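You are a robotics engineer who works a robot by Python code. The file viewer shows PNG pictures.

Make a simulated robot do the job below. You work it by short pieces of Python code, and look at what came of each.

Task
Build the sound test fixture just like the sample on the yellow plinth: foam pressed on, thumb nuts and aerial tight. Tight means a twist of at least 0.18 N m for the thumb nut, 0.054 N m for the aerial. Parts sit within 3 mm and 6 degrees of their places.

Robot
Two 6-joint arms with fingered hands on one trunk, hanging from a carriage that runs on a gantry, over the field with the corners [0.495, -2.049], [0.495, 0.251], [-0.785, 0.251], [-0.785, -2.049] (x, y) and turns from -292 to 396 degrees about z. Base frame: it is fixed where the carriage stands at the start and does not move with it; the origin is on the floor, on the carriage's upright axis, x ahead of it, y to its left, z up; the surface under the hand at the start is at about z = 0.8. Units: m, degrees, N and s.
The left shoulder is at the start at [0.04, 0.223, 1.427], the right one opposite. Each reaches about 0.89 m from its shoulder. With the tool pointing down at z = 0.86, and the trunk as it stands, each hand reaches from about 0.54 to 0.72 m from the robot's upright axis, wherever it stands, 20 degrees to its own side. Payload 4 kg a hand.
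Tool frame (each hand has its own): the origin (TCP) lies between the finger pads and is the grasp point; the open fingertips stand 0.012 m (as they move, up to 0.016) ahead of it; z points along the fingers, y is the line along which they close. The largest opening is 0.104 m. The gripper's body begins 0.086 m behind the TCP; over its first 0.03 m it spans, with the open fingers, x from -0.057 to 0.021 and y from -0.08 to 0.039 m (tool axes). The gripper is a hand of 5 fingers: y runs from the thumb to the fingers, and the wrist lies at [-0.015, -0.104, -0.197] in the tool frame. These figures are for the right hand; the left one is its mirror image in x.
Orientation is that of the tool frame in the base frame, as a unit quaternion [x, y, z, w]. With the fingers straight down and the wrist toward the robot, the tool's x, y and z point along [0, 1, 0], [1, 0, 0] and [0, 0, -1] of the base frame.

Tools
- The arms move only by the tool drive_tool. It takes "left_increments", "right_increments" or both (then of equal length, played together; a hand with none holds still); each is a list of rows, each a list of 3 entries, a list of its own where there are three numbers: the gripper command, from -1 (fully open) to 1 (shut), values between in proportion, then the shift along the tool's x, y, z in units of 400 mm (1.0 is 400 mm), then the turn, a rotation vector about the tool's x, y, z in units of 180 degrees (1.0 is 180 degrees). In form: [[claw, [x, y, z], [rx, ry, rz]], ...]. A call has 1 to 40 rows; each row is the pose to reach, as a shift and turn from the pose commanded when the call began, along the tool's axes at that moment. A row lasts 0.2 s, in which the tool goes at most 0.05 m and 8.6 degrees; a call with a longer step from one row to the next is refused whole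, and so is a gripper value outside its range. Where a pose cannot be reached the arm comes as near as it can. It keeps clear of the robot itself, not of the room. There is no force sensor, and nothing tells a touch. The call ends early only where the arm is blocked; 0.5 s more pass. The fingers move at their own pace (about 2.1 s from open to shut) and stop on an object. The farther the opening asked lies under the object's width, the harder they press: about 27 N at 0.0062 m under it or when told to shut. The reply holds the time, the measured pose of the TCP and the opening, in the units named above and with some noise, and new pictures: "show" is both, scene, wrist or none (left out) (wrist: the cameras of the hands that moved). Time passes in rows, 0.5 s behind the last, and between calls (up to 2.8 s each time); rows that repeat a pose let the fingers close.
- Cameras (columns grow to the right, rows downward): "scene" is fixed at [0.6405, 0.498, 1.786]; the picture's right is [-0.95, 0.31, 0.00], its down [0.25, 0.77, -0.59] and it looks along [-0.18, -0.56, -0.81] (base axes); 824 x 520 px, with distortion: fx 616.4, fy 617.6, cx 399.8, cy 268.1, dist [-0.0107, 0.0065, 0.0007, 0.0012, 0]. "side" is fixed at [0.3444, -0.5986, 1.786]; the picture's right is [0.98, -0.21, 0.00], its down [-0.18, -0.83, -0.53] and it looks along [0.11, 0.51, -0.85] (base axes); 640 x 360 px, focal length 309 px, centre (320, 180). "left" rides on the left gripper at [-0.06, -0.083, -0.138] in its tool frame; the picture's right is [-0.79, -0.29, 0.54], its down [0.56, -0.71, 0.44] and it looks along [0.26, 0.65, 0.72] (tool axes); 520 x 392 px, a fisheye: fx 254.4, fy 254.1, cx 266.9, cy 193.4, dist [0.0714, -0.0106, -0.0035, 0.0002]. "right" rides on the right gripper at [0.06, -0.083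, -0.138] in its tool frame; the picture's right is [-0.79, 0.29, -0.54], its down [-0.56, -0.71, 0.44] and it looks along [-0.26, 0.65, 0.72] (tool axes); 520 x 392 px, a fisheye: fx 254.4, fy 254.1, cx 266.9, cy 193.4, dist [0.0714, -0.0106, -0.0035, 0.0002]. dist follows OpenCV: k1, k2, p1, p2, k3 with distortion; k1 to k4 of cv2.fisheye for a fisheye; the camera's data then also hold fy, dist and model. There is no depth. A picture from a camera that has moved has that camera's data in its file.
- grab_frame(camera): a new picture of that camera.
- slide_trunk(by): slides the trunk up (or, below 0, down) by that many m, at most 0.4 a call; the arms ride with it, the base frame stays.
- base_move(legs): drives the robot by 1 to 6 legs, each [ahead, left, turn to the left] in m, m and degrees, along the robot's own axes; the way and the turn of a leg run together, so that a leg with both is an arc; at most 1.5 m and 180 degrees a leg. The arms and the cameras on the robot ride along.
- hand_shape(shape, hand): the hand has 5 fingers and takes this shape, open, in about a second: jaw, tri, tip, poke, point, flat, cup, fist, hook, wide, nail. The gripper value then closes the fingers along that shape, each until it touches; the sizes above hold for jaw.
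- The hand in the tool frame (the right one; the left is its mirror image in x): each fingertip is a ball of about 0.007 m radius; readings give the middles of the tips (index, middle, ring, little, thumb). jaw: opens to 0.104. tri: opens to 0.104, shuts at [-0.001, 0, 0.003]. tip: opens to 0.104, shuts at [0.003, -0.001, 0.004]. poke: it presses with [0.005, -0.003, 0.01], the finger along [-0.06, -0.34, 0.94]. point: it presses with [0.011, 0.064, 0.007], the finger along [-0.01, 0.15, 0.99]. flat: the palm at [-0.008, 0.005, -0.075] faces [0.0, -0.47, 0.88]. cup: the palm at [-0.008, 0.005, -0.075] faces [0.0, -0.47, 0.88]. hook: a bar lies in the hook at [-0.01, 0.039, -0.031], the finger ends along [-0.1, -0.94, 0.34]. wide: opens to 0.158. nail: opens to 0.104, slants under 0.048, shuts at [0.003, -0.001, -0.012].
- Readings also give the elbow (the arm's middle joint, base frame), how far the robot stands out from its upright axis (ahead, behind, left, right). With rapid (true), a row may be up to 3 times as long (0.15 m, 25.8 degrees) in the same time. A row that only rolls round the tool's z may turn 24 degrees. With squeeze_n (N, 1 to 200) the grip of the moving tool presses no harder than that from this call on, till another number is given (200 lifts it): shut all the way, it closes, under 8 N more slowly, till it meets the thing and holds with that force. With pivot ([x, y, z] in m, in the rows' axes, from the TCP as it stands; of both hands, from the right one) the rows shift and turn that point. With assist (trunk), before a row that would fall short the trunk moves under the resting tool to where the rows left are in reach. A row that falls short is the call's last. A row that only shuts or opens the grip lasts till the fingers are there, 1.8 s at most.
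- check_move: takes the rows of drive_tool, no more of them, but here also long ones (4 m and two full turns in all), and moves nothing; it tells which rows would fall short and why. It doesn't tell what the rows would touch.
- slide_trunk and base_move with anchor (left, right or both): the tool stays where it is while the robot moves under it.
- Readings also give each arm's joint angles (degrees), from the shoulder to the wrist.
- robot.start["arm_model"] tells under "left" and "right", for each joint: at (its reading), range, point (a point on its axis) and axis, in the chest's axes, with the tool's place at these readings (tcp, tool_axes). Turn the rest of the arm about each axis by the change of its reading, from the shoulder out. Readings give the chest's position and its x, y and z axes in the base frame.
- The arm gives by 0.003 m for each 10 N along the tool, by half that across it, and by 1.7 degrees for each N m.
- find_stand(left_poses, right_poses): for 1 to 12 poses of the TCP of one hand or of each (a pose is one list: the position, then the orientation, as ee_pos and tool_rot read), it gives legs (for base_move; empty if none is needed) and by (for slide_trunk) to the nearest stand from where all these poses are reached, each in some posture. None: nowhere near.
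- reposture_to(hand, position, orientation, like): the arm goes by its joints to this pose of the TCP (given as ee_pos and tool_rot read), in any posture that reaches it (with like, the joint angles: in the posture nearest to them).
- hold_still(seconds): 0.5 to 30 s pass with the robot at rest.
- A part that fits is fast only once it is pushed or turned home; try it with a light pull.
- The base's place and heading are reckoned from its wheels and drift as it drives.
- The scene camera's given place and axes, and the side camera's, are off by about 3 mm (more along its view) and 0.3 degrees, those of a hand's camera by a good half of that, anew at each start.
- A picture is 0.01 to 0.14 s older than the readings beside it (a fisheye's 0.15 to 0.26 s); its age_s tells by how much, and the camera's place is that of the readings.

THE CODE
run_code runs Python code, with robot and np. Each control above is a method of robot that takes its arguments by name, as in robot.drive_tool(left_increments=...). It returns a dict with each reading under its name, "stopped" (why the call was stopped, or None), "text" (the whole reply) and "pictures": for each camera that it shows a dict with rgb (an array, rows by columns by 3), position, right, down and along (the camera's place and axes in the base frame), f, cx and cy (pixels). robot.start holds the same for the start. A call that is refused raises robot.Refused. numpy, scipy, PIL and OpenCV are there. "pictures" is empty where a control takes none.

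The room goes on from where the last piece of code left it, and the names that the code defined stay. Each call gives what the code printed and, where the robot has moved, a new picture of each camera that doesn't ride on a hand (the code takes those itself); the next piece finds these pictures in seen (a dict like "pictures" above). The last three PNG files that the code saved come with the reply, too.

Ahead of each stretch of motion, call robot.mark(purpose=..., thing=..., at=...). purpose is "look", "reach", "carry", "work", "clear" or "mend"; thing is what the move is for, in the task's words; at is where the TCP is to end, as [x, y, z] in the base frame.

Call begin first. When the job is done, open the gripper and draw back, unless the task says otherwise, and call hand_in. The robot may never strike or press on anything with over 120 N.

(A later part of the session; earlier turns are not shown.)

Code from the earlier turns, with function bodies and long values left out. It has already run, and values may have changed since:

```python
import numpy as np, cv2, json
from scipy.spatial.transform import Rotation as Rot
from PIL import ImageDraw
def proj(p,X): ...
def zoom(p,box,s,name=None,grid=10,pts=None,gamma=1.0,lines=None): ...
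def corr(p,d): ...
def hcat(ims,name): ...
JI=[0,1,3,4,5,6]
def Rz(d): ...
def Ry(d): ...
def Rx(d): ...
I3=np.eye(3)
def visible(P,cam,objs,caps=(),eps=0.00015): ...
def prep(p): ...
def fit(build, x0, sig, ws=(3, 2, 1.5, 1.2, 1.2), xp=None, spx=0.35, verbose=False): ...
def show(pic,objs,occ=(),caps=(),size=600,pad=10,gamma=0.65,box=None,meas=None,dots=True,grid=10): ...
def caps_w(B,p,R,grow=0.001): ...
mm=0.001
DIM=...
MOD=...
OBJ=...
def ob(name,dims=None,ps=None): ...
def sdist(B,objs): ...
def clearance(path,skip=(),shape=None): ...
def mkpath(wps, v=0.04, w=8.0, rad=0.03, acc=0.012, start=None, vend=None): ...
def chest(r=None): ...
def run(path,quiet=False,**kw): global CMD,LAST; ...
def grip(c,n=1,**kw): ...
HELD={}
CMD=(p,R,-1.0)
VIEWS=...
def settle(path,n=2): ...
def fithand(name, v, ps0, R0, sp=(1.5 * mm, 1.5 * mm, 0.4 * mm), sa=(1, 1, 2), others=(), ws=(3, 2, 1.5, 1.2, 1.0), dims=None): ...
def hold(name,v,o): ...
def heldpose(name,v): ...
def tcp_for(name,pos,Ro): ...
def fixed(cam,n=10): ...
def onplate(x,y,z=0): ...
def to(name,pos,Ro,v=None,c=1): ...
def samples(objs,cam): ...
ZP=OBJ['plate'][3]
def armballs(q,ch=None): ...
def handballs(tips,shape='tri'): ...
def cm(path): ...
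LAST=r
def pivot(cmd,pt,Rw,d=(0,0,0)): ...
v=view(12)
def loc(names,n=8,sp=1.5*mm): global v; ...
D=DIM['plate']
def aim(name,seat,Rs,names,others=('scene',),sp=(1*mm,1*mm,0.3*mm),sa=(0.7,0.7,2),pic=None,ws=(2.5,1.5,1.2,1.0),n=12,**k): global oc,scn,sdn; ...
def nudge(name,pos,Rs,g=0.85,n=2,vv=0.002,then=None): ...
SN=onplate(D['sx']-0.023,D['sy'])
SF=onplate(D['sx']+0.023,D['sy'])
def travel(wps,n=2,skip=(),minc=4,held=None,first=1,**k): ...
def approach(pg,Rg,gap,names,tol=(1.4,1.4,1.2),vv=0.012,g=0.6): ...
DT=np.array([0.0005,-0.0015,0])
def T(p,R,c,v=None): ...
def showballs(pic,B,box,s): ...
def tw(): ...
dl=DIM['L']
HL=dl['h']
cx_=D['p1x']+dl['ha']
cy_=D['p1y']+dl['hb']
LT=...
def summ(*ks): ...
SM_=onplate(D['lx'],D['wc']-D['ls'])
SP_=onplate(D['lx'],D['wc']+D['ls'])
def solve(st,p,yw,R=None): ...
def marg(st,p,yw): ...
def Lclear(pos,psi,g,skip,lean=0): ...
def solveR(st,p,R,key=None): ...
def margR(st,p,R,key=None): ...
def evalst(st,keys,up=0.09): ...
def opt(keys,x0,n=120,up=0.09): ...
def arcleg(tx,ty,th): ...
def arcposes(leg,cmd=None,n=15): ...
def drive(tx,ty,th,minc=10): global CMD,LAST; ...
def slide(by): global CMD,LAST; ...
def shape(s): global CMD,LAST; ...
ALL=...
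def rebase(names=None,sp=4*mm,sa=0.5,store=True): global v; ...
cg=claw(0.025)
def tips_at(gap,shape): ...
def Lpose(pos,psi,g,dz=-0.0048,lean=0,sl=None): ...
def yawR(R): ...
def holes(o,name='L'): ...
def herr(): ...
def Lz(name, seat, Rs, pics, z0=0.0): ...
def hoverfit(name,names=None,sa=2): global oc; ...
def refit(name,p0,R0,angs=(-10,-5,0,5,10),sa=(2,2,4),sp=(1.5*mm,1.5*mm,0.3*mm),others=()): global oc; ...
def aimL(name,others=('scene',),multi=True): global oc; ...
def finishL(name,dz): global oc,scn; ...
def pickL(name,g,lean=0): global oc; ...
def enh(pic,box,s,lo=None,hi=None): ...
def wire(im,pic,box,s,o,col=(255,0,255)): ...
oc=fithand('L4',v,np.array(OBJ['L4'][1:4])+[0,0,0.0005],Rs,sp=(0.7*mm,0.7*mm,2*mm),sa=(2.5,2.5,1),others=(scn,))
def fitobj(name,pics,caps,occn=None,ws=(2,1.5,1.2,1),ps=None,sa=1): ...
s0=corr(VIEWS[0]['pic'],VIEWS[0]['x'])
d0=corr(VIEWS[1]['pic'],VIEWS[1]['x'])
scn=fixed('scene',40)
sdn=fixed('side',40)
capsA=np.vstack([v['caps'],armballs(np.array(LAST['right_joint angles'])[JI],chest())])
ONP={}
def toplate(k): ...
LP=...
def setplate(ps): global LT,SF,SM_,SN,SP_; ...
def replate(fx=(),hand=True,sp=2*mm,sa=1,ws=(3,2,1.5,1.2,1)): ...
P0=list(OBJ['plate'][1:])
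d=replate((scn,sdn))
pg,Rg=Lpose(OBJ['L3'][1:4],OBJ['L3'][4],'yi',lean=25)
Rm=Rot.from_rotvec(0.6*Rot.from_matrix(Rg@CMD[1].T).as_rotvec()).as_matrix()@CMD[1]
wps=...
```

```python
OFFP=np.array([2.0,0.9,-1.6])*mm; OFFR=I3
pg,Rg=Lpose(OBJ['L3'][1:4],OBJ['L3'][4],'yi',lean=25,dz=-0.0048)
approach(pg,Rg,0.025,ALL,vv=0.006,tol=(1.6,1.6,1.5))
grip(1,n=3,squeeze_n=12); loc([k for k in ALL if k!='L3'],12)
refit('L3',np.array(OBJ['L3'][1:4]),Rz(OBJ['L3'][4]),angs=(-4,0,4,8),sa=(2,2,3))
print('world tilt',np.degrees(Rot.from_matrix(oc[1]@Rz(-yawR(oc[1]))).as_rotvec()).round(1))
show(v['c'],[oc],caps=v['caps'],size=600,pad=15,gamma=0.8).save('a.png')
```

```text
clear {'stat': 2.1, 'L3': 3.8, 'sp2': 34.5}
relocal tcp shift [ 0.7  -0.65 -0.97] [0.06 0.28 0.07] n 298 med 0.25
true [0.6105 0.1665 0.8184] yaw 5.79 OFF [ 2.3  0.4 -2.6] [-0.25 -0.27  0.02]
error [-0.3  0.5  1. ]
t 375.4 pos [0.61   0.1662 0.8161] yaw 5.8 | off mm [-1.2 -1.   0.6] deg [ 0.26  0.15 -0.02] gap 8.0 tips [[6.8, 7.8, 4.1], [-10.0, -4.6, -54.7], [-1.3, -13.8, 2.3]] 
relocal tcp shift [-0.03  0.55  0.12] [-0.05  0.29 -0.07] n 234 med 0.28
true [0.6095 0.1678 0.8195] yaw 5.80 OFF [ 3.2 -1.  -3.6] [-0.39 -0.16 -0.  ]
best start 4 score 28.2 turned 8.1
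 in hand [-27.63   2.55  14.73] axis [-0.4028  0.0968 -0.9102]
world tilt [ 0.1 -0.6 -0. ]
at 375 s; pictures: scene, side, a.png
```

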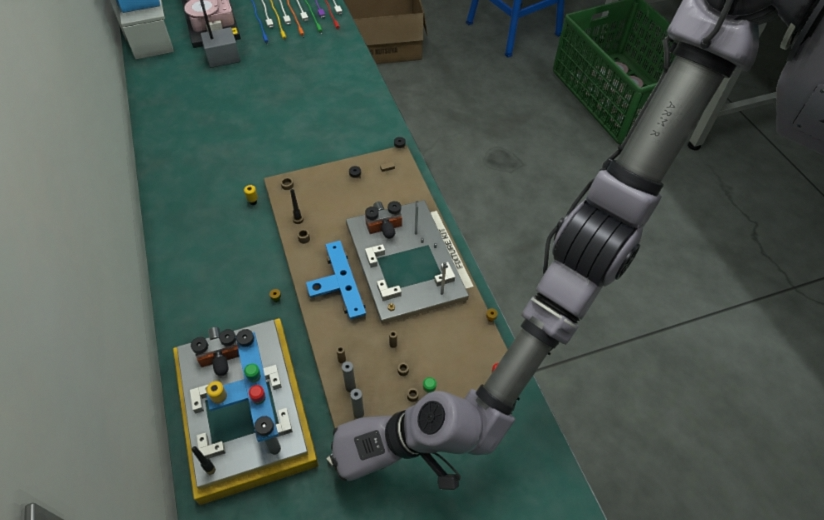

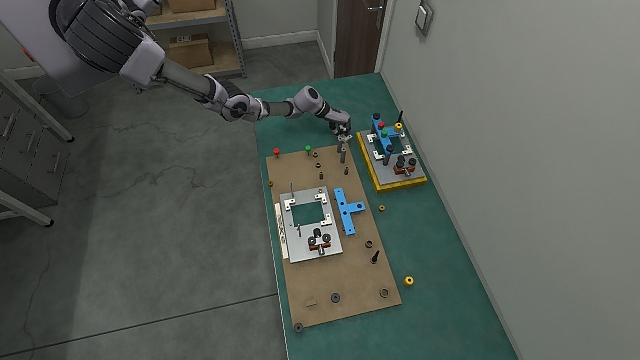

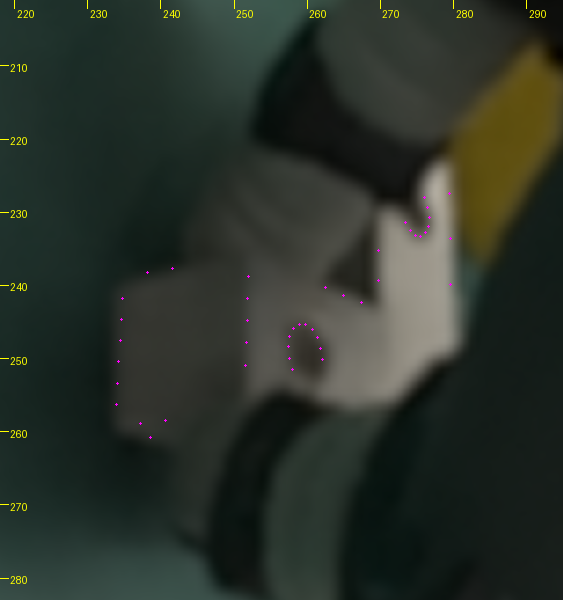

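```python
seat,psi=LT['B']; Rs=Rz(psi); OFFP=np.array([1.0,0,-1.0])*mm; OFFR=I3
robot.mark(purpose='carry',thing='white corner',at=tcp_for('L3',seat,Rs)[0].tolist())
hv=to('L3',seat+[0,0,0.013],Rs); hv=pivot(hv,hv[0],Rz(3))
wps=[(CMD[0]+[0,0.004,0.05],CMD[1],1),(np.array([0.545,0.15,0.925]),CMD[1],1),(np.array([0.455,-0.06,0.92]),hv[1],1),(hv[0]+[0.07,0.025,0.03],hv[1],1),(hv[0]+[0.002,0.003,0.018],hv[1],1),hv+(0.008,)]
travel(wps,rad=0.04,held='L3',first=2,minc=5,w=8.3)
loc(ALL,15); refit('L3',*heldpose('L3',v),angs=(-6,-3,0),sa=(2,2,3),sp=(1*mm,1*mm,0.5*mm)); aim('L3',seat,Rs,ALL,others=('scene','side'),sa=(1.5,1.5,2),sp=(1*mm,1*mm,0.7*mm),pic=['plate']); herr()
```

```text
rows 21 every row is in reach hand {'plate': 11.6, 'stat': 32.0, 'sp2': 35.6} held {'plate': 5.3, 'sp2': 16.8, 'stat': 24.1} arm 62 step 15.0 q [-38.0, 22.0, 101.0, -34.0, -65.0, 72.0]
t 379.7 pos [ 0.3401 -0.1765  0.8594] yaw -19.1 | off mm [ 0.3 -2.4  0.2] deg [0.13 0.12 0.41] gap 6.9 tips [[6.4, 7.0, 4.3], [-10.5, -1.9, -58.2], [1.1, -12.9, 2.1]] 
relocal tcp shift [ 1.    0.2  -0.27] [ 0.01 -0.07 -0.16] n 767 med 0.31
true [ 0.34   -0.1759  0.8602] yaw -19.28 OFF [ 1.   0.9 -0.6] [-0.    0.1  -0.23]
best start -6 score 12.9 turned -5.4
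 in hand [-28.42  -2.06  14.68] axis [-0.3766  0.0756 -0.9233]
relocal tcp shift [ 0.98  0.2  -0.27] [ 0.01 -0.07 -0.16] n 766 med 0.31
true [ 0.34   -0.1759  0.8601] yaw -19.28 OFF [ 1.1  0.9 -0.6] [-0.    0.1  -0.23]
L3 shift [-1.07  2.05  0.92] rot [ 1.2  -0.64  0.18] n 87 med 0.34 sd [0.23 0.34 0.43] [0.62 0.85 0.65]
 in hand [-27.41  -3.65  13.05] axis [-0.3985  0.072  -0.9144]
 part - seat mm [-3.98  1.62 13.4 ] rot [-0.75 -1.36 -2.05]
  hole errors [[-3.41, 0.45, 13.97], [-2.67, 1.13, 13.24]]
at 380 s; pictures: scene, side, a.png
```

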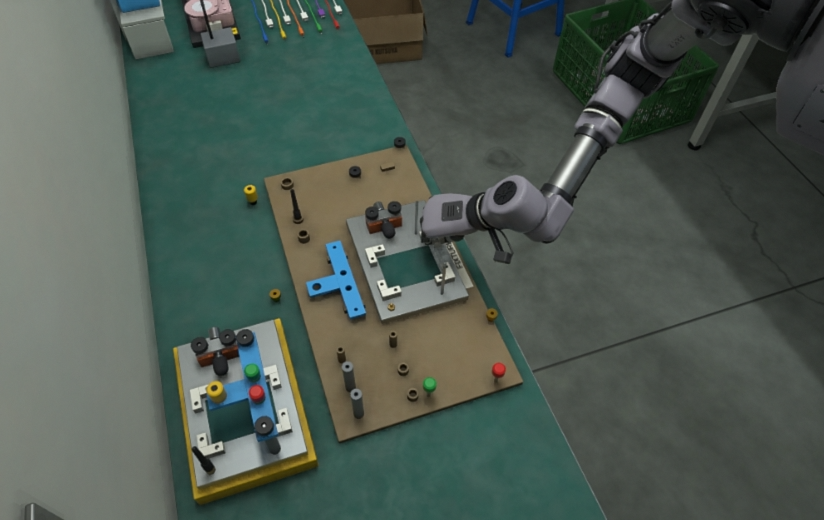

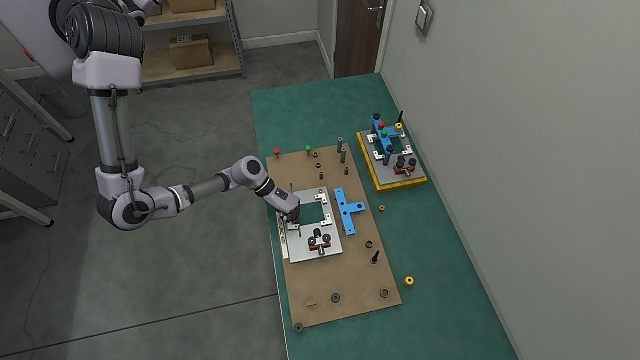

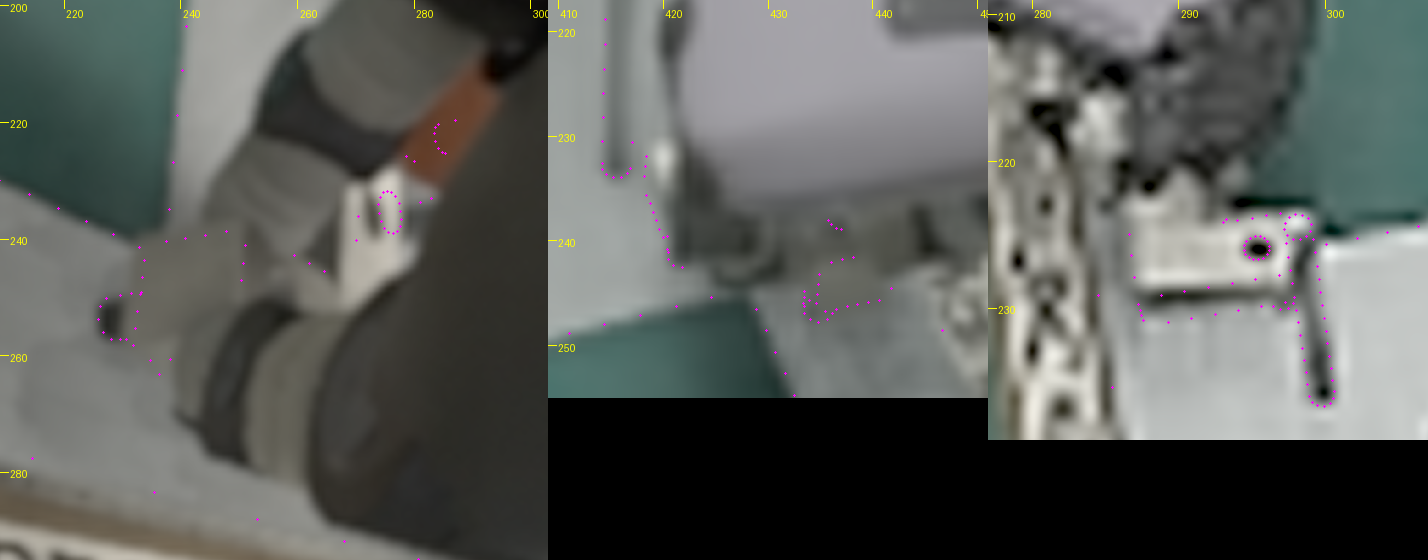

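```python
loc(ALL,40); box=(218,212,298,282); sdn=fixed('side',60); scn=fixed('scene',40)
hcat([enh(v['c'],box,9,lo=40,hi=170),enh(sdn,(278,212,306,238),22)],'a.png')
zoom(v['c'],box,11,gamma=0.9,grid=10).save('b.png')
```

```text
relocal tcp shift [ 0.99  0.2  -0.27] [ 0.01 -0.07 -0.16] n 767 med 0.30
true [ 0.34   -0.1759  0.8601] yaw -19.28 OFF [ 1.1  0.9 -0.6] [-0.    0.1  -0.23]
at 380 s; pictures: a.png, b.png
```

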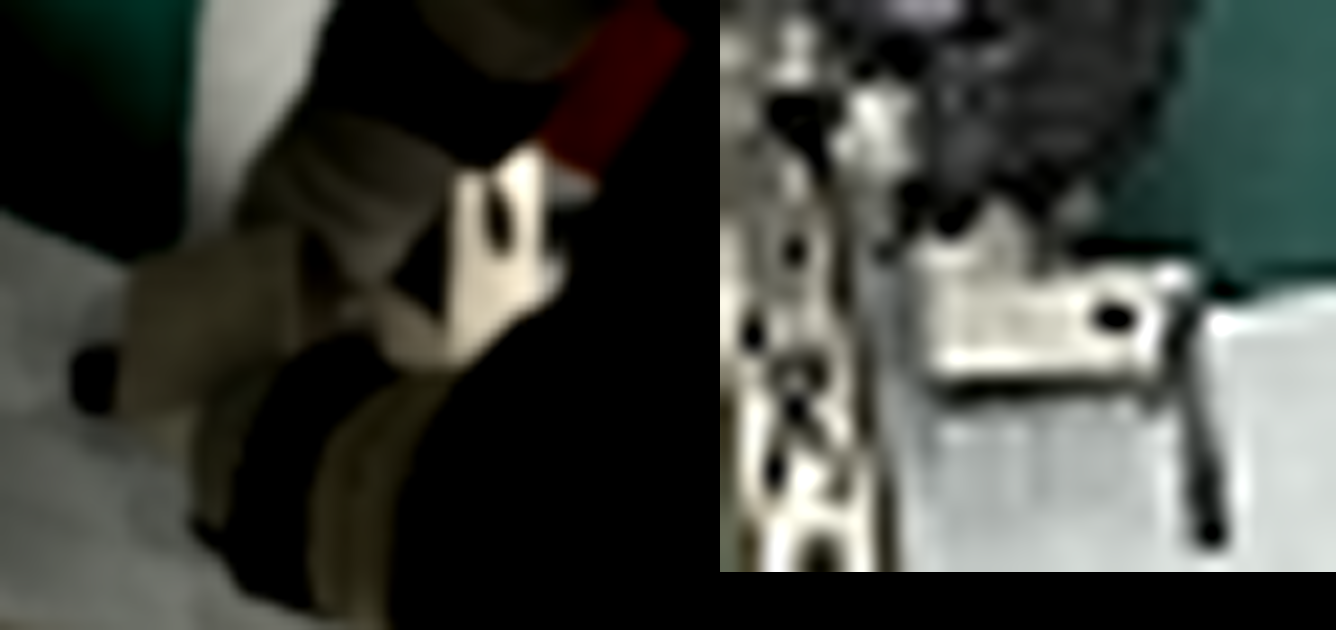

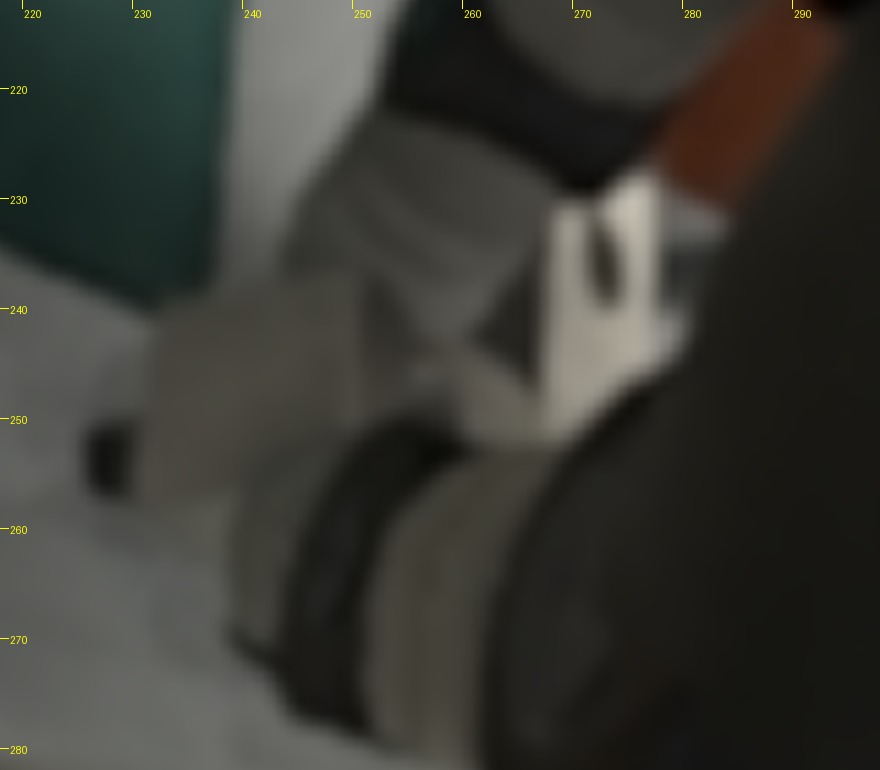

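```python
from scipy.optimize import least_squares
w_,l_=dl['w'],dl['l']
obs=[(v['c'],(dl['ha'],dl['hb'],0),(272.8,235.8),0.3),(v['c'],(w_,l_,0),(250.0,236.5),0.6),(v['c'],(w_,l_,-HL),(231.7,239.5),0.6),(v['c'],(0,l_,-HL),(229.8,258),0.8),(v['c'],(w_,w_,0),(266.7,247.5),0.5),
     (sdn,(dl['ha'],dl['hb'],0),(295.95,226.4),0.2),(sdn,(0,0,0),(287.3,229.0),0.4)]
p0,R0=oc[2],oc[1]; c=np.array([0.015,0.015,0])
def mk(x): R=Rot.from_rotvec(x[3:]).as_matrix()@R0; return R,p0+R0@c+x[:3]-R@c
def res(x):
    R,p=mk(x); return np.concatenate([(proj(q,(p+R@np.array(P))[None])[0]-uv)/s for q,P,uv,s in obs]+[x[:3]/0.004,x[3:]/0.2])
r=least_squares(res,np.zeros(6),x_scale=[1e-3]*3+[0.02]*3); R,p=mk(r.x); print(r.fun.round(1))
oc=(oc[0],R,p); print(((p-seat)*1e3).round(1),np.degrees(Rot.from_matrix(R@Rs.T).as_rotvec()).round(1)); herr(); hold('L3',v,oc)
oc=fithand('L3',v,p,R,sp=(0.7*mm,0.7*mm,0.7*mm),sa=(1.5,1.5,1.5),others=(sdn,),ws=(1.5,1.2,1)); hold('L3',v,oc); herr(); print(np.degrees(Rot.from_matrix(oc[1]@Rs.T).as_rotvec()).round(1))
print('tips in L frame',(((np.array(v['tips'])[[0,4]]@v['R'].T+v['p'])-oc[2])@oc[1]*1e3).round(1))
hcat([wire(zoom(v['c'],box,8,gamma=0.9,grid=10),v['c'],box,8,oc),wire(enh(sdn,(278,212,306,238),20),sdn,(278,212,306,238),20,oc)],'a.png')
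```

```text
[-0.1 -0.6 -0.4 -0.9  0.9 -0.5 -0.5  1.2  0.2  0.2 -1.7  0.4  0.   1.3  0.2 -0.  -0.6  0.2  0.2 -0.2]
[-3.7  2.2 11. ] [ 1.5  0.9 -4.6]
  hole errors [[-3.41, 0.39, 10.74], [-1.73, 1.89, 11.58]]
 in hand [-25.86  -3.79  14.98] axis [-0.42    0.1203 -0.8995]
L3 shift [-0.74  1.29  0.46] rot [ 2.06 -0.71  0.08] n 78 med 0.21 sd [0.18 0.24 0.38] [0.48 0.73 0.4 ]
 in hand [-25.19  -4.86  14.07] axis [-0.4542  0.1204 -0.8828]
  hole errors [[-3.97, 2.26, 11.74], [-2.33, 3.69, 13.13]]
[ 3.6  0.2 -4.5]
tips in L frame [[19.8 28.7 -4.3]
 [-0.8 29.9 -2.3]]
at 380 s; pictures: a.png
```

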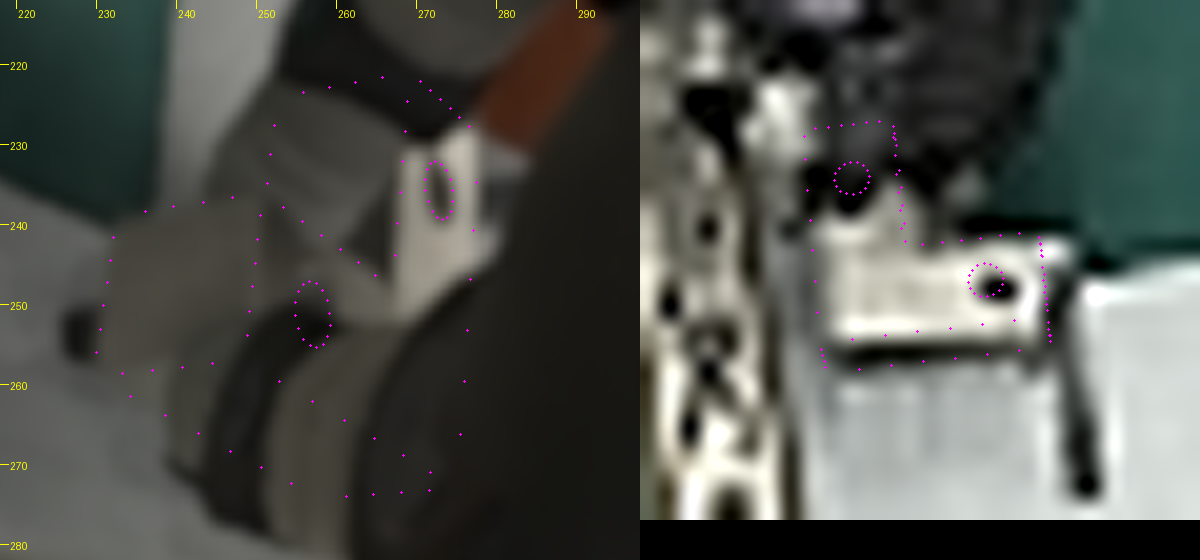

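```python
def darkc(pic,uv,r=1.9,it=4):
    g=pic['f32'].mean(2).astype(np.float32); uv=np.array(uv,float)
    for _ in range(it):
        x0,y0=int(uv[0])-6,int(uv[1])-6; a=cv2.resize(g[y0:y0+13,x0:x0+13],None,fx=8,fy=8,interpolation=cv2.INTER_CUBIC); Y,X=np.mgrid[:104,:104]; X=(X+0.5)/8+x0; Y=(Y+0.5)/8+y0
        d=np.hypot(X-uv[0],Y-uv[1]); m=d<r; hi=np.percentile(a[m],80); lo=a[m].min(); w=np.clip((hi+lo)/2+0.15*(hi-lo)-a,0,None)*m; uv=np.array([(w*X).sum(),(w*Y).sum()])/w.sum()
    return uv
for k in('L1','L2','L4'):
    o=ob(k)
    for P in((dl['ha'],dl['hb'],0),(dl['hb'],dl['ha'],0)):
        u=proj(sdn,(o[2]+o[1]@np.array(P))[None])[0]; print(k,u.round(2),(darkc(sdn,u)-u).round(2))
o=ob('bridge')
for P in((0,-0.075,0),(0,0.075,0)): u=proj(sdn,(o[2]+o[1]@np.array(P))[None])[0]; print('br',u.round(2),(darkc(sdn,u)-u).round(2))
print(darkc(sdn,(295.95,226.4)))
b2=(424,230,452,254); hcat([enh(scn,b2,22),wire(enh(scn,b2,22),scn,b2,22,(oc[0],R,p))],'a.png')
```

```text
L1 [286.99 206.73] [-1.38  4.19]
L1 [291.89 200.55] [ 4.22 -0.82]
L2 [316.92 196.  ] [0.36 0.09]
L2 [323.78 199.98] [0.54 0.15]
L4 [327.66 215.99] [0.58 0.12]
L4 [323.04 222.54] [ 0.57 -0.13]
br [349.51 229.86] [0.49 0.45]
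br [338.22 190.99] [0.55 0.47]
[295.9295 226.463 ]
at 380 s; pictures: a.png
```

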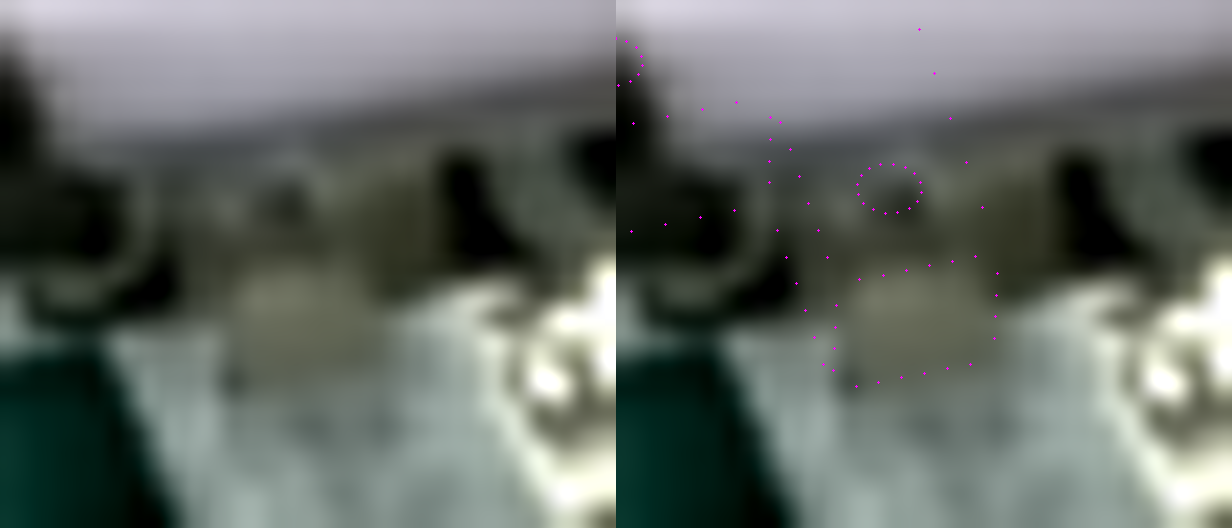

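```python
def wire(im,pic,box,s,o,col=(255,0,255)):
    d=ImageDraw.Draw(im); P,_=samples([o],pic['position']); k=visible(P,pic['position'],[o],())
    for a,b in (proj(pic,P[k])+0.5-box[:2])*s: d.ellipse([a-1,b-1,a+1,b+1],fill=col)
    return im
for k in('L2','L4'):
    o=ob(k)
    for P in((dl['ha'],dl['hb'],0),(dl['hb'],dl['ha'],0)):
        u=proj(scn,(o[2]+o[1]@np.array(P))[None])[0]; print(k,(darkc(scn,u+0.5,2.4)-u).round(2),end=' ')
print(darkc(scn,(436.86,239.2),1.8))
obs=obs[:5]+[(sdn,(dl['ha'],dl['hb'],0),(295.38,226.36),0.15),(sdn,(0,0,0),(286.8,228.5),0.5),(scn,(dl['hb'],dl['ha'],0),(436.36,238.8),0.25),(scn,(0,l_,-HL),(441.0,246.1),0.5)]
r=least_squares(res,np.zeros(6),x_scale=[1e-3]*3+[0.02]*3); R,p=mk(r.x); print(r.fun.round(1))
oc=(oc[0],R,p); print(((p-seat)*1e3).round(1),np.degrees(Rot.from_matrix(R@Rs.T).as_rotvec()).round(1)); herr(); hold('L3',v,oc)
hcat([wire(enh(v['c'],box,7),v['c'],box,7,oc),wire(enh(sdn,(278,212,306,238),16),sdn,(278,212,306,238),16,oc),wire(enh(scn,b2,16),scn,b2,16,oc)],'a.png')
```

```text
L2 [0.63 0.32] L2 [0.34 0.66] L4 [0.37 0.52] L4 [0.41 0.49] [437.2515 239.8942]
[ 0.   0.2 -0.7 -1.4  0.7 -0.5 -0.6  1.1  0.3  0.3  0.6 -0.   0.7  1.6  0.9 -0.6  0.7  0.6  0.2  0.1 -0.5  0.2  0.2 -0.3]
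[-4.1  2.9 11.6] [ 1.2  1.5 -5.2]
  hole errors [[-3.91, 0.68, 11.03], [-1.97, 2.38, 11.95]]
 in hand [-25.66  -4.31  14.17] axis [-0.4122  0.1291 -0.9019]
at 380 s; pictures: a.png
```

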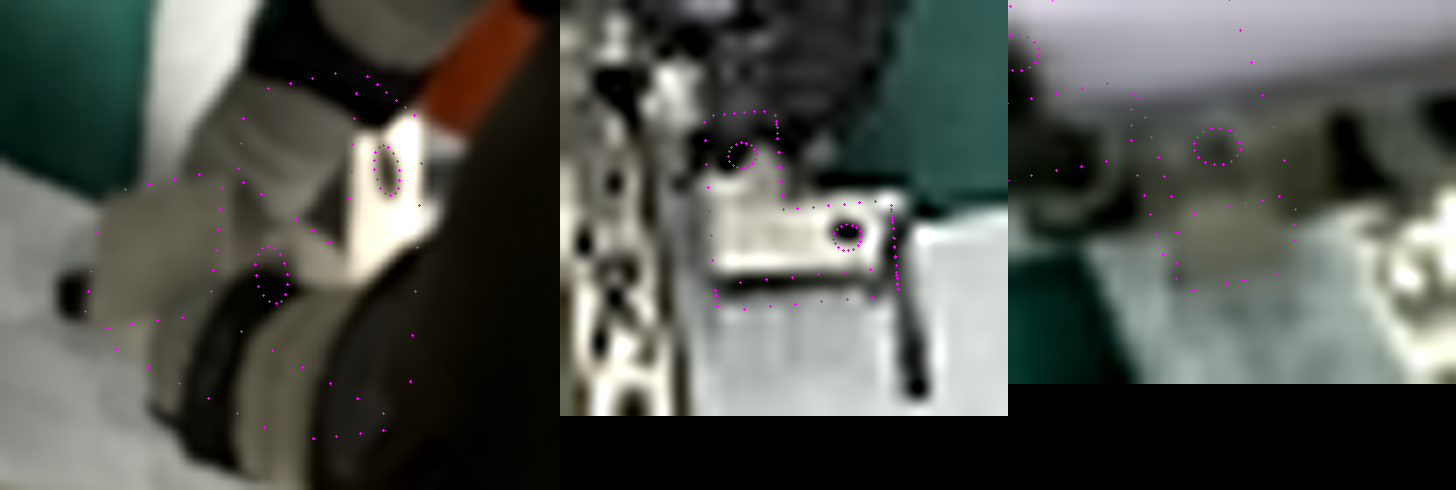

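```python
w=to('L3',seat+[0,0,0.0098],Rs); p_,R_=tcp_for('L3',seat,Rs); print(clearance([(p_,R_,1)]),cm([w]))
nudge('L3',seat+[0,0,0.0098],Rs,g=0.9,n=2)
def aim3(ws=(2,1.5,1.2,1),sp=(0.5*mm,0.5*mm,0.4*mm),sa=(1.2,1.2,1.5)):
    global oc,scn,sdn
    loc(ALL,30); sdn=fixed('side',50); scn=fixed('scene',40); p,R=heldpose('L3',v); oc=(oc[0],R,p); print('as held:',end=''); herr()
    oc=fithand('L3',v,p,R,sp=sp,sa=sa,others=(sdn,scn),ws=ws); herr(); print(np.degrees(Rot.from_matrix(oc[1]@Rs.T).as_rotvec()).round(1))
    u=proj(sdn,(oc[2]+oc[1]@np.array([dl['ha'],dl['hb'],0]))[None])[0]; print('side hole residual px',(darkc(sdn,u+0.5)-[0.55,0.1]-u).round(2))
    hcat([wire(enh(v['c'],box,7),v['c'],box,7,oc),wire(enh(sdn,(278,212,306,238),16),sdn,(278,212,306,238),16,oc),wire(enh(scn,b2,16),scn,b2,16,oc)],'a.png')
aim3()
```

```text
{'plate': np.float64(0.8), 'stat': np.float64(21.4), 'L1': np.float64(34.6)} every row is in reach
t 380.9 pos [ 0.3412 -0.1782  0.8588] yaw -14.2 | off mm [ 0.1 -2.4  1.7] deg [0.35 0.49 0.02] gap 7.1 tips [[6.4, 7.0, 4.3], [-10.5, -1.9, -58.2], [-0.2, -11.5, 2.9]] 
relocal tcp shift [-0.04 -1.4   0.38] [-0.01 -0.14  0.02] n 705 med 0.29
true [ 0.3407 -0.178   0.8595] yaw -14.22 OFF [ 1.7  1.4 -2. ] [-0.27 -0.33  0.01]
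as held:  hole errors [[-1.0, -0.33, 10.98], [-0.92, -0.25, 11.22]]
L3 shift [0.08 0.85 0.31] rot [ 2.63 -0.57  1.02] n 126 med 0.26 sd [0.14 0.18 0.26] [0.5  0.53 0.33]
  hole errors [[-0.91, 1.69, 11.9], [-1.18, 1.39, 12.87]]
[ 2.9 -0.1  0.8]
side hole residual px [1.27 0.61]
at 381 s; pictures: scene, side, a.png
```

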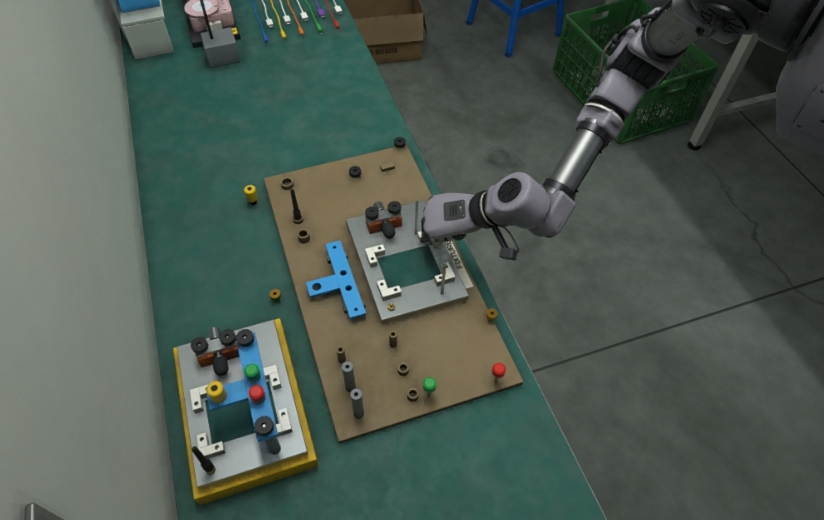

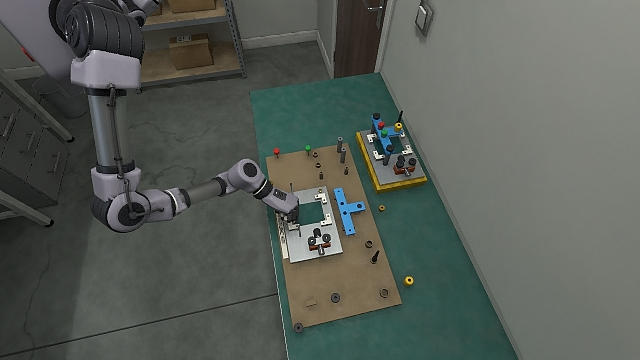

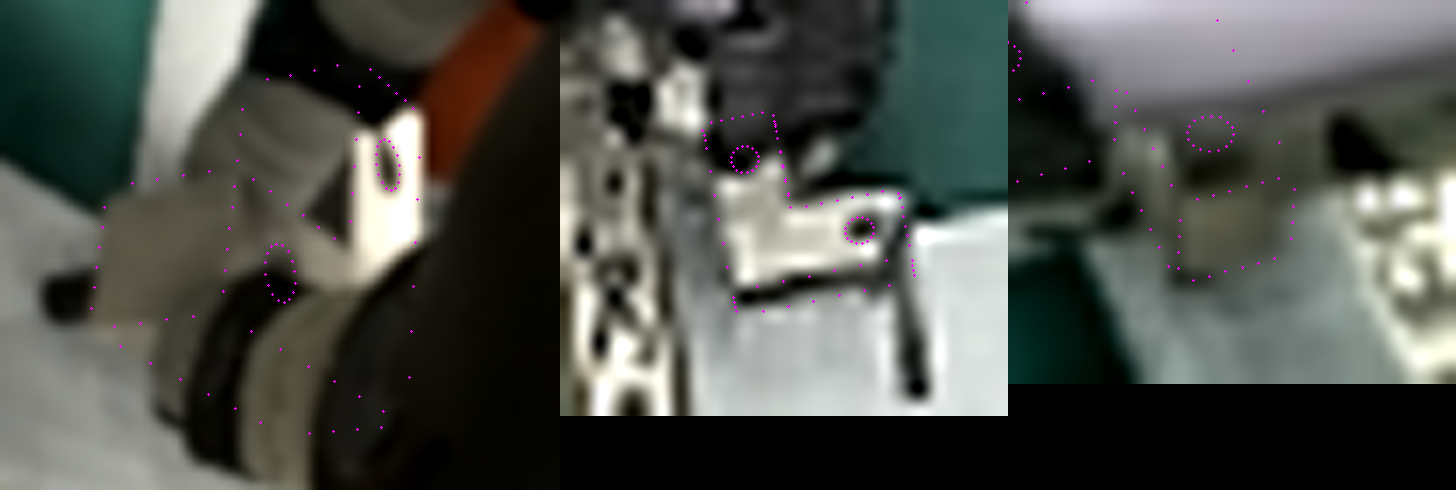

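```python
pa_,Ra_=heldpose('L3',v); Rm=Rot.from_rotvec(0.5*Rot.from_matrix(oc[1]@Ra_.T).as_rotvec()).as_matrix()@Ra_; Rm=Rz(0.4)@Rm
oc=(oc[0],Rm,0.5*(pa_+oc[2])); hold('L3',v,oc); herr(); print(np.degrees(Rot.from_matrix(oc[1]@Rs.T).as_rotvec()).round(1))
p_=v['p']+[0.001,-0.0005,-0.0117]; Bl=handballs(v['tips']); B=caps_w(Bl,p_,v['R'],0); d=sdist(B,[ob('plate')]); i=np.argsort(d.ravel())[:6] if d.ndim==1 else np.argsort(d.min(-1))[:6]
for j in i: print((Bl[j]*1e3).round(0),(B[j,:3]-onplate(0,0,0)).round(4),round(float(np.min(d[j]))*1e3,1))
```

```text
in hand [-25.34  -4.35  13.84] axis [-0.4333  0.1302 -0.8918]
  hole errors [[-1.0, 0.87, 11.43], [-1.24, 0.63, 12.04]]
[1.6 0.2 0.7]
[ -0. -12.   3.   8.] [-0.0712  0.0012  0.0132] 0.3
[6. 7. 4. 7.] [-0.0516  0.0018  0.0114] 3.1
[ -0. -13.  -2.   8.] [-0.0727  0.0036  0.0173] 4.5
[7. 8. 0. 7.] [-0.0509  0.0036  0.0151] 5.8
[ 7.  8. -4.  8.] [-0.0501  0.0054  0.0188] 9.0
[ -0. -14.  -7.   8.] [-0.0742  0.0059  0.0213] 9.0
at 381 s; pictures: none, as the robot has not moved
```

```python
w=(CMD[0]+[0.0008,-0.0005,-0.0015],CMD[1],1)
run(settle(mkpath([w,(w[0]+[0,0,-0.0068],w[1],1)],v=0.002,rad=0.0005),2))
aim3(sp=(0.5*mm,0.5*mm,0.7*mm),sa=(2,2,2))
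```

```text
t 382.4 pos [ 0.3424 -0.1767  0.8511] yaw -14.2 | off mm [ 0.5 -0.4  2.3] deg [0.35 0.49 0.02] gap 7.1 tips [[6.4, 7.0, 4.3], [-10.5, -1.9, -58.2], [-0.2, -11.5, 2.9]] 
relocal tcp shift [ 0.06  0.12 -1.08] [-0.07 -0.11 -0.12] n 637 med 0.29
true [ 0.3426 -0.1765  0.8508] yaw -14.30 OFF [ 0.6 -0.6 -1.6] [-0.28 -0.24  0.09]
as held:  hole errors [[0.89, 2.34, 2.78], [0.68, 2.12, 3.36]]
L3 shift [-1.08 -0.37  0.08] rot [-1.89 -1.26 -0.42] n 104 med 0.32 sd [0.18 0.2  0.45] [0.65 0.81 0.37]
  hole errors [[0.19, 1.29, 3.21], [0.12, 1.22, 2.7]]
[-0.3 -1.2  0.2]
side hole residual px [1.48 0.02]
at 382 s; pictures: scene, side, a.png
```

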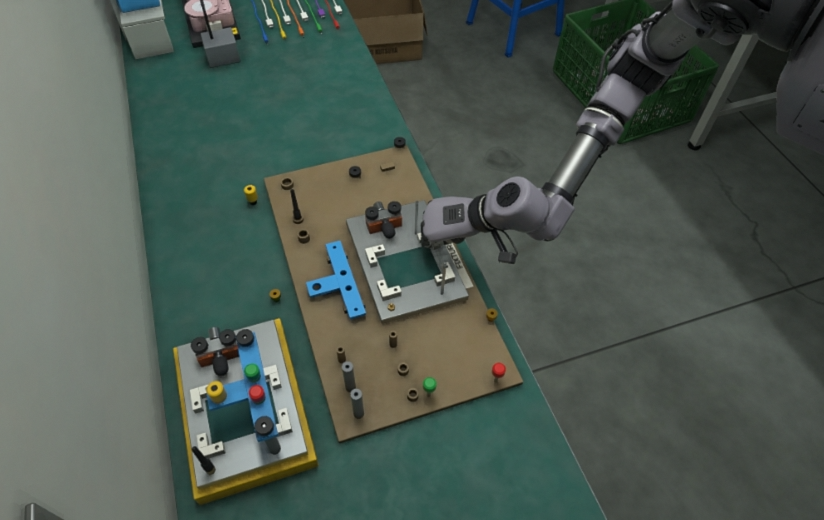

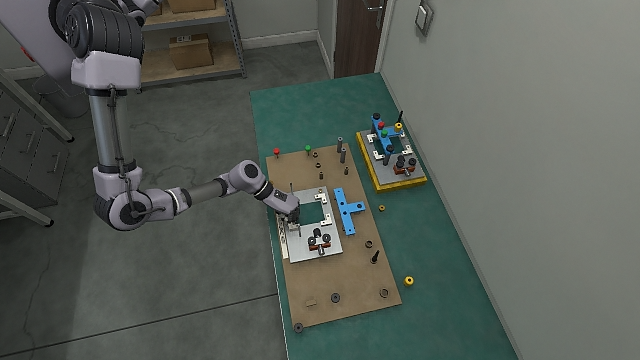

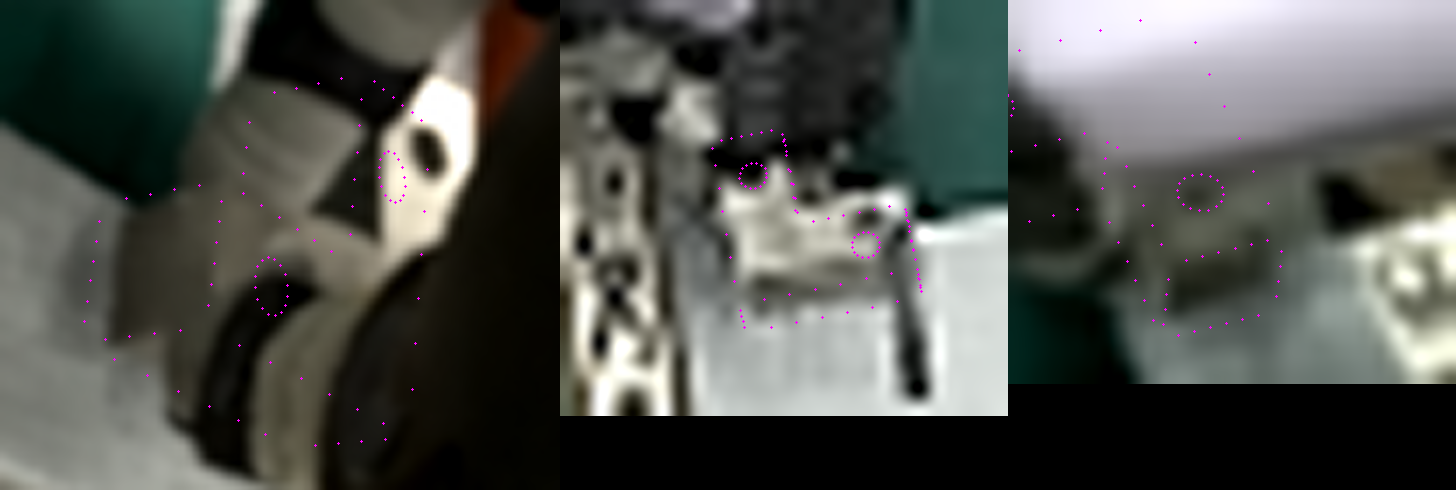

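```python
def ptfit(name,obs,p0,R0,sp=0.004,sa=0.2,c=np.array([0.015,0.015,0])):
    global oc
    def mk(x): R=Rot.from_rotvec(x[3:]).as_matrix()@R0; return R,p0+R0@c+x[:3]-R@c
    def res(x):
        R,p=mk(x); return np.concatenate([(proj(q,(p+R@np.array(P))[None])[0]-uv)/s for q,P,uv,s in obs]+[x[:3]/sp,x[3:]/sa])
    r=least_squares(res,np.zeros(6),x_scale=[1e-3]*3+[0.02]*3); R,p=mk(r.x); print('res',r.fun[:-6].round(1))
    oc=(MOD[OBJ[name][0]](DIM[OBJ[name][0]]),R,p); print(((p-seat)*1e3).round(1),np.degrees(Rot.from_matrix(R@Rs.T).as_rotvec()).round(1)); hold(name,v,oc)
H1=(dl['ha'],dl['hb'],0); H2=(dl['hb'],dl['ha'],0)
ptfit('L3',[(v['c'],H1,(278.6,232.9),0.4),(v['c'],(w_,w_,0),(272.5,246.5),0.7),(v['c'],(0,l_,-HL),(233.6,260.8),0.7),(v['c'],(w_,l_,-HL),(234.6,241.8),0.7),(sdn,H1,(296.75,225.3),0.3),(scn,H2,(435.2,241.7),0.4)],oc[2],oc[1]); herr()
def pic3(): hcat([wire(enh(v['c'],box,7),v['c'],box,7,oc),wire(enh(sdn,(278,212,306,238),16),sdn,(278,212,306,238),16,oc),wire(enh(scn,b2,16),scn,b2,16,oc)],'a.png')
pic3()
```

```text
res [ 0.2  0.3 -0.6 -1.4 -0.7  0.6  0.2 -0.4  0.1  0.6  0.5 -1.2]
[ 1.3  3.3 11.9] [-11.9   3.4   0.7]
 in hand [-27.56  -3.33   4.76] axis [-0.2053  0.1235 -0.9709]
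  hole errors [[0.28, 0.32, 9.14], [-0.06, -0.24, 6.17]]
at 382 s; pictures: a.png
```

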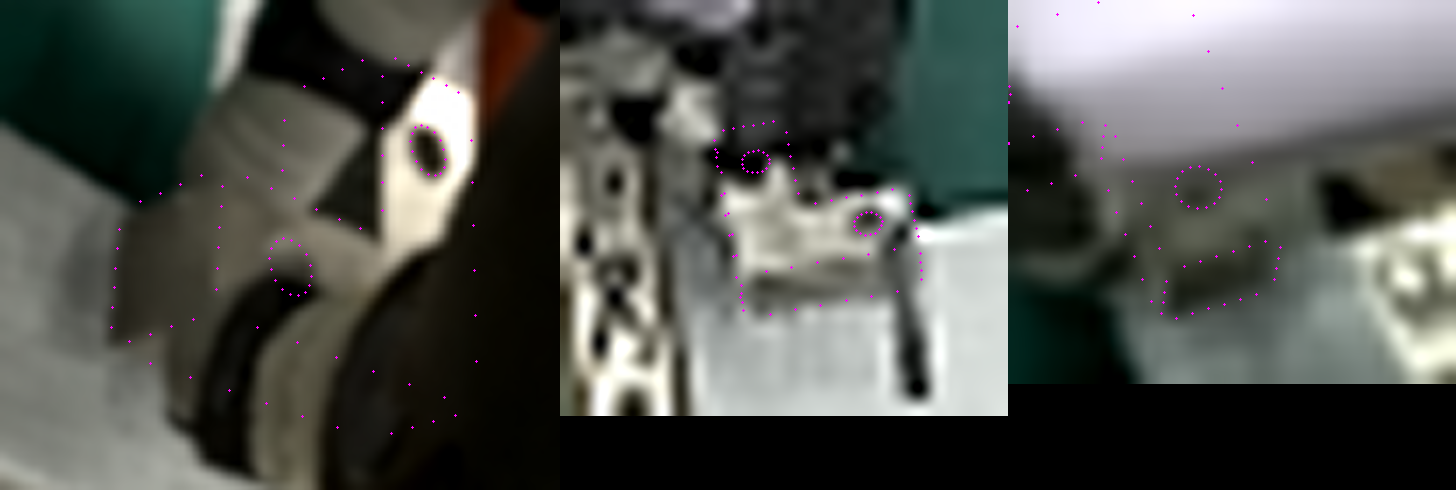

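```python
def studclear(p,R,tips=None):
    B=caps_w(handballs(v['tips'] if tips is None else tips),p,R,0); out=[]
    for s in(SM_,SP_):
        z=np.clip(B[:,2],ZP,ZP+D['lh']); d=np.sqrt((B[:,0]-s[0])**2+(B[:,1]-s[1])**2+(B[:,2]-z)**2)-B[:,3]-0.0028; out.append(round(float(d.min())*1e3,1))
    return out
h2=holes(oc)[1]; print(studclear(v['p'],v['R']))
for a in(6,9,12):
    p_,R_,_=pivot((v['p'],v['R'],1),h2,Ry(-2.5)@Rx(a)); print(a,studclear(p_,R_),studclear(p_-[0,0,0.006],R_))
b4=(400,190,450,250); hcat([showballs(scn,caps_w(handballs(v['tips']),v['p'],v['R'],0),b4,12),showballs(sdn,caps_w(handballs(v['tips']),v['p'],v['R'],0),(272,195,312,243),15)],'a.png')
```

```text
[11.4, 39.5]
6 [9.4, 52.6] [9.4, 51.0]
9 [8.0, 58.4] [8.0, 56.8]
12 [5.9, 64.3] [5.9, 62.6]
at 382 s; pictures: a.png
```

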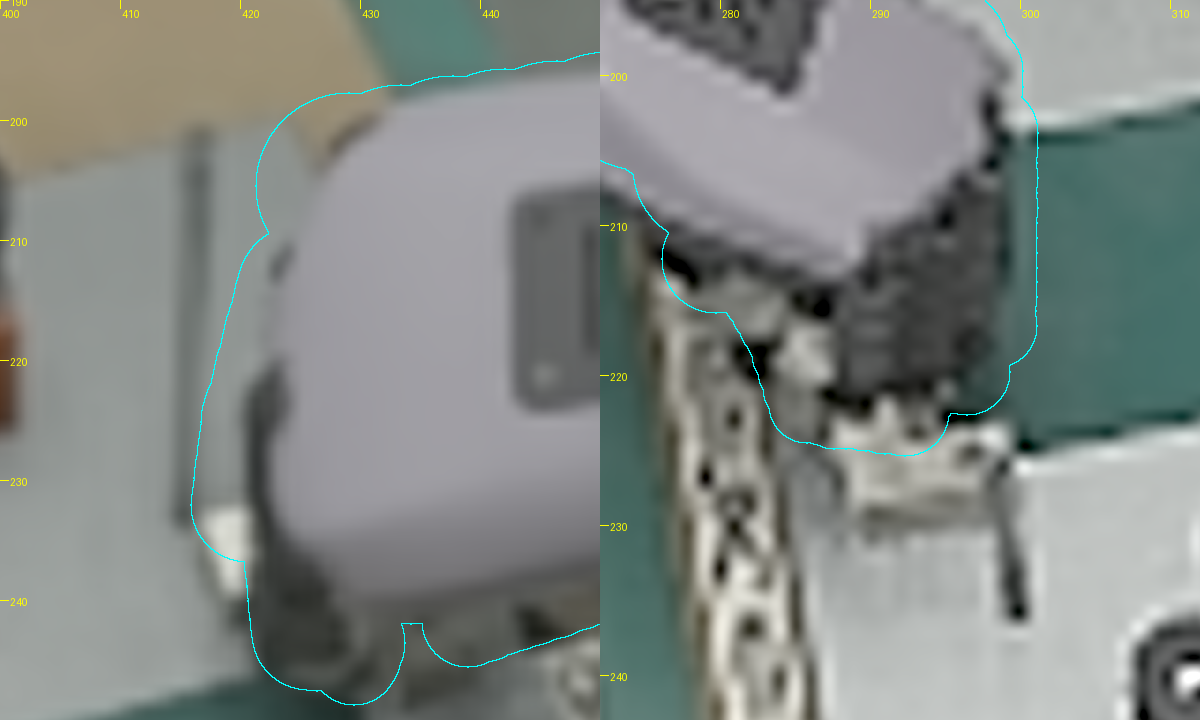

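```python
robot.mark(purpose='mend',thing='white corner',at=(v['p']+[0,-0.002,-0.006]).tolist())
pv=h2+OFFP+v['R']@DT; w=pivot(CMD,pv,Ry(-2.5)@Rx(12),(-0.0002,0,0.0008)); print(((w[0]-CMD[0])*1e3).round(1),cm([w]))
run(settle(mkpath([w],v=0.002,w=3),2))
loc(ALL,30); sdn=fixed('side',50); scn=fixed('scene',40); p,R=heldpose('L3',v); oc=(oc[0],R,p); herr(); pic3()
```

```text
[-0.8 -2.9  1. ] every row is in reach
t 383.9 pos [ 0.3409 -0.1801  0.8513] yaw -15.5 | off mm [-0.2 -0.9  1.5] deg [ 0.04  0.04 -0.08] gap 7.2 tips [[6.4, 7.0, 4.3], [-10.5, -1.9, -58.2], [0.4, -12.5, 2.2]] 
relocal tcp shift [ 0.8   0.66 -0.45] [-0.06 -0.14 -0.09] n 800 med 0.27
true [ 0.3411 -0.1805  0.8506] yaw -15.58 OFF [ 1.3  0.4 -0.5] [-0.04  0.08  0.14]
  hole errors [[-0.54, -0.99, 5.59], [-0.87, -1.33, 5.68]]
at 384 s; pictures: scene, side, a.png
```

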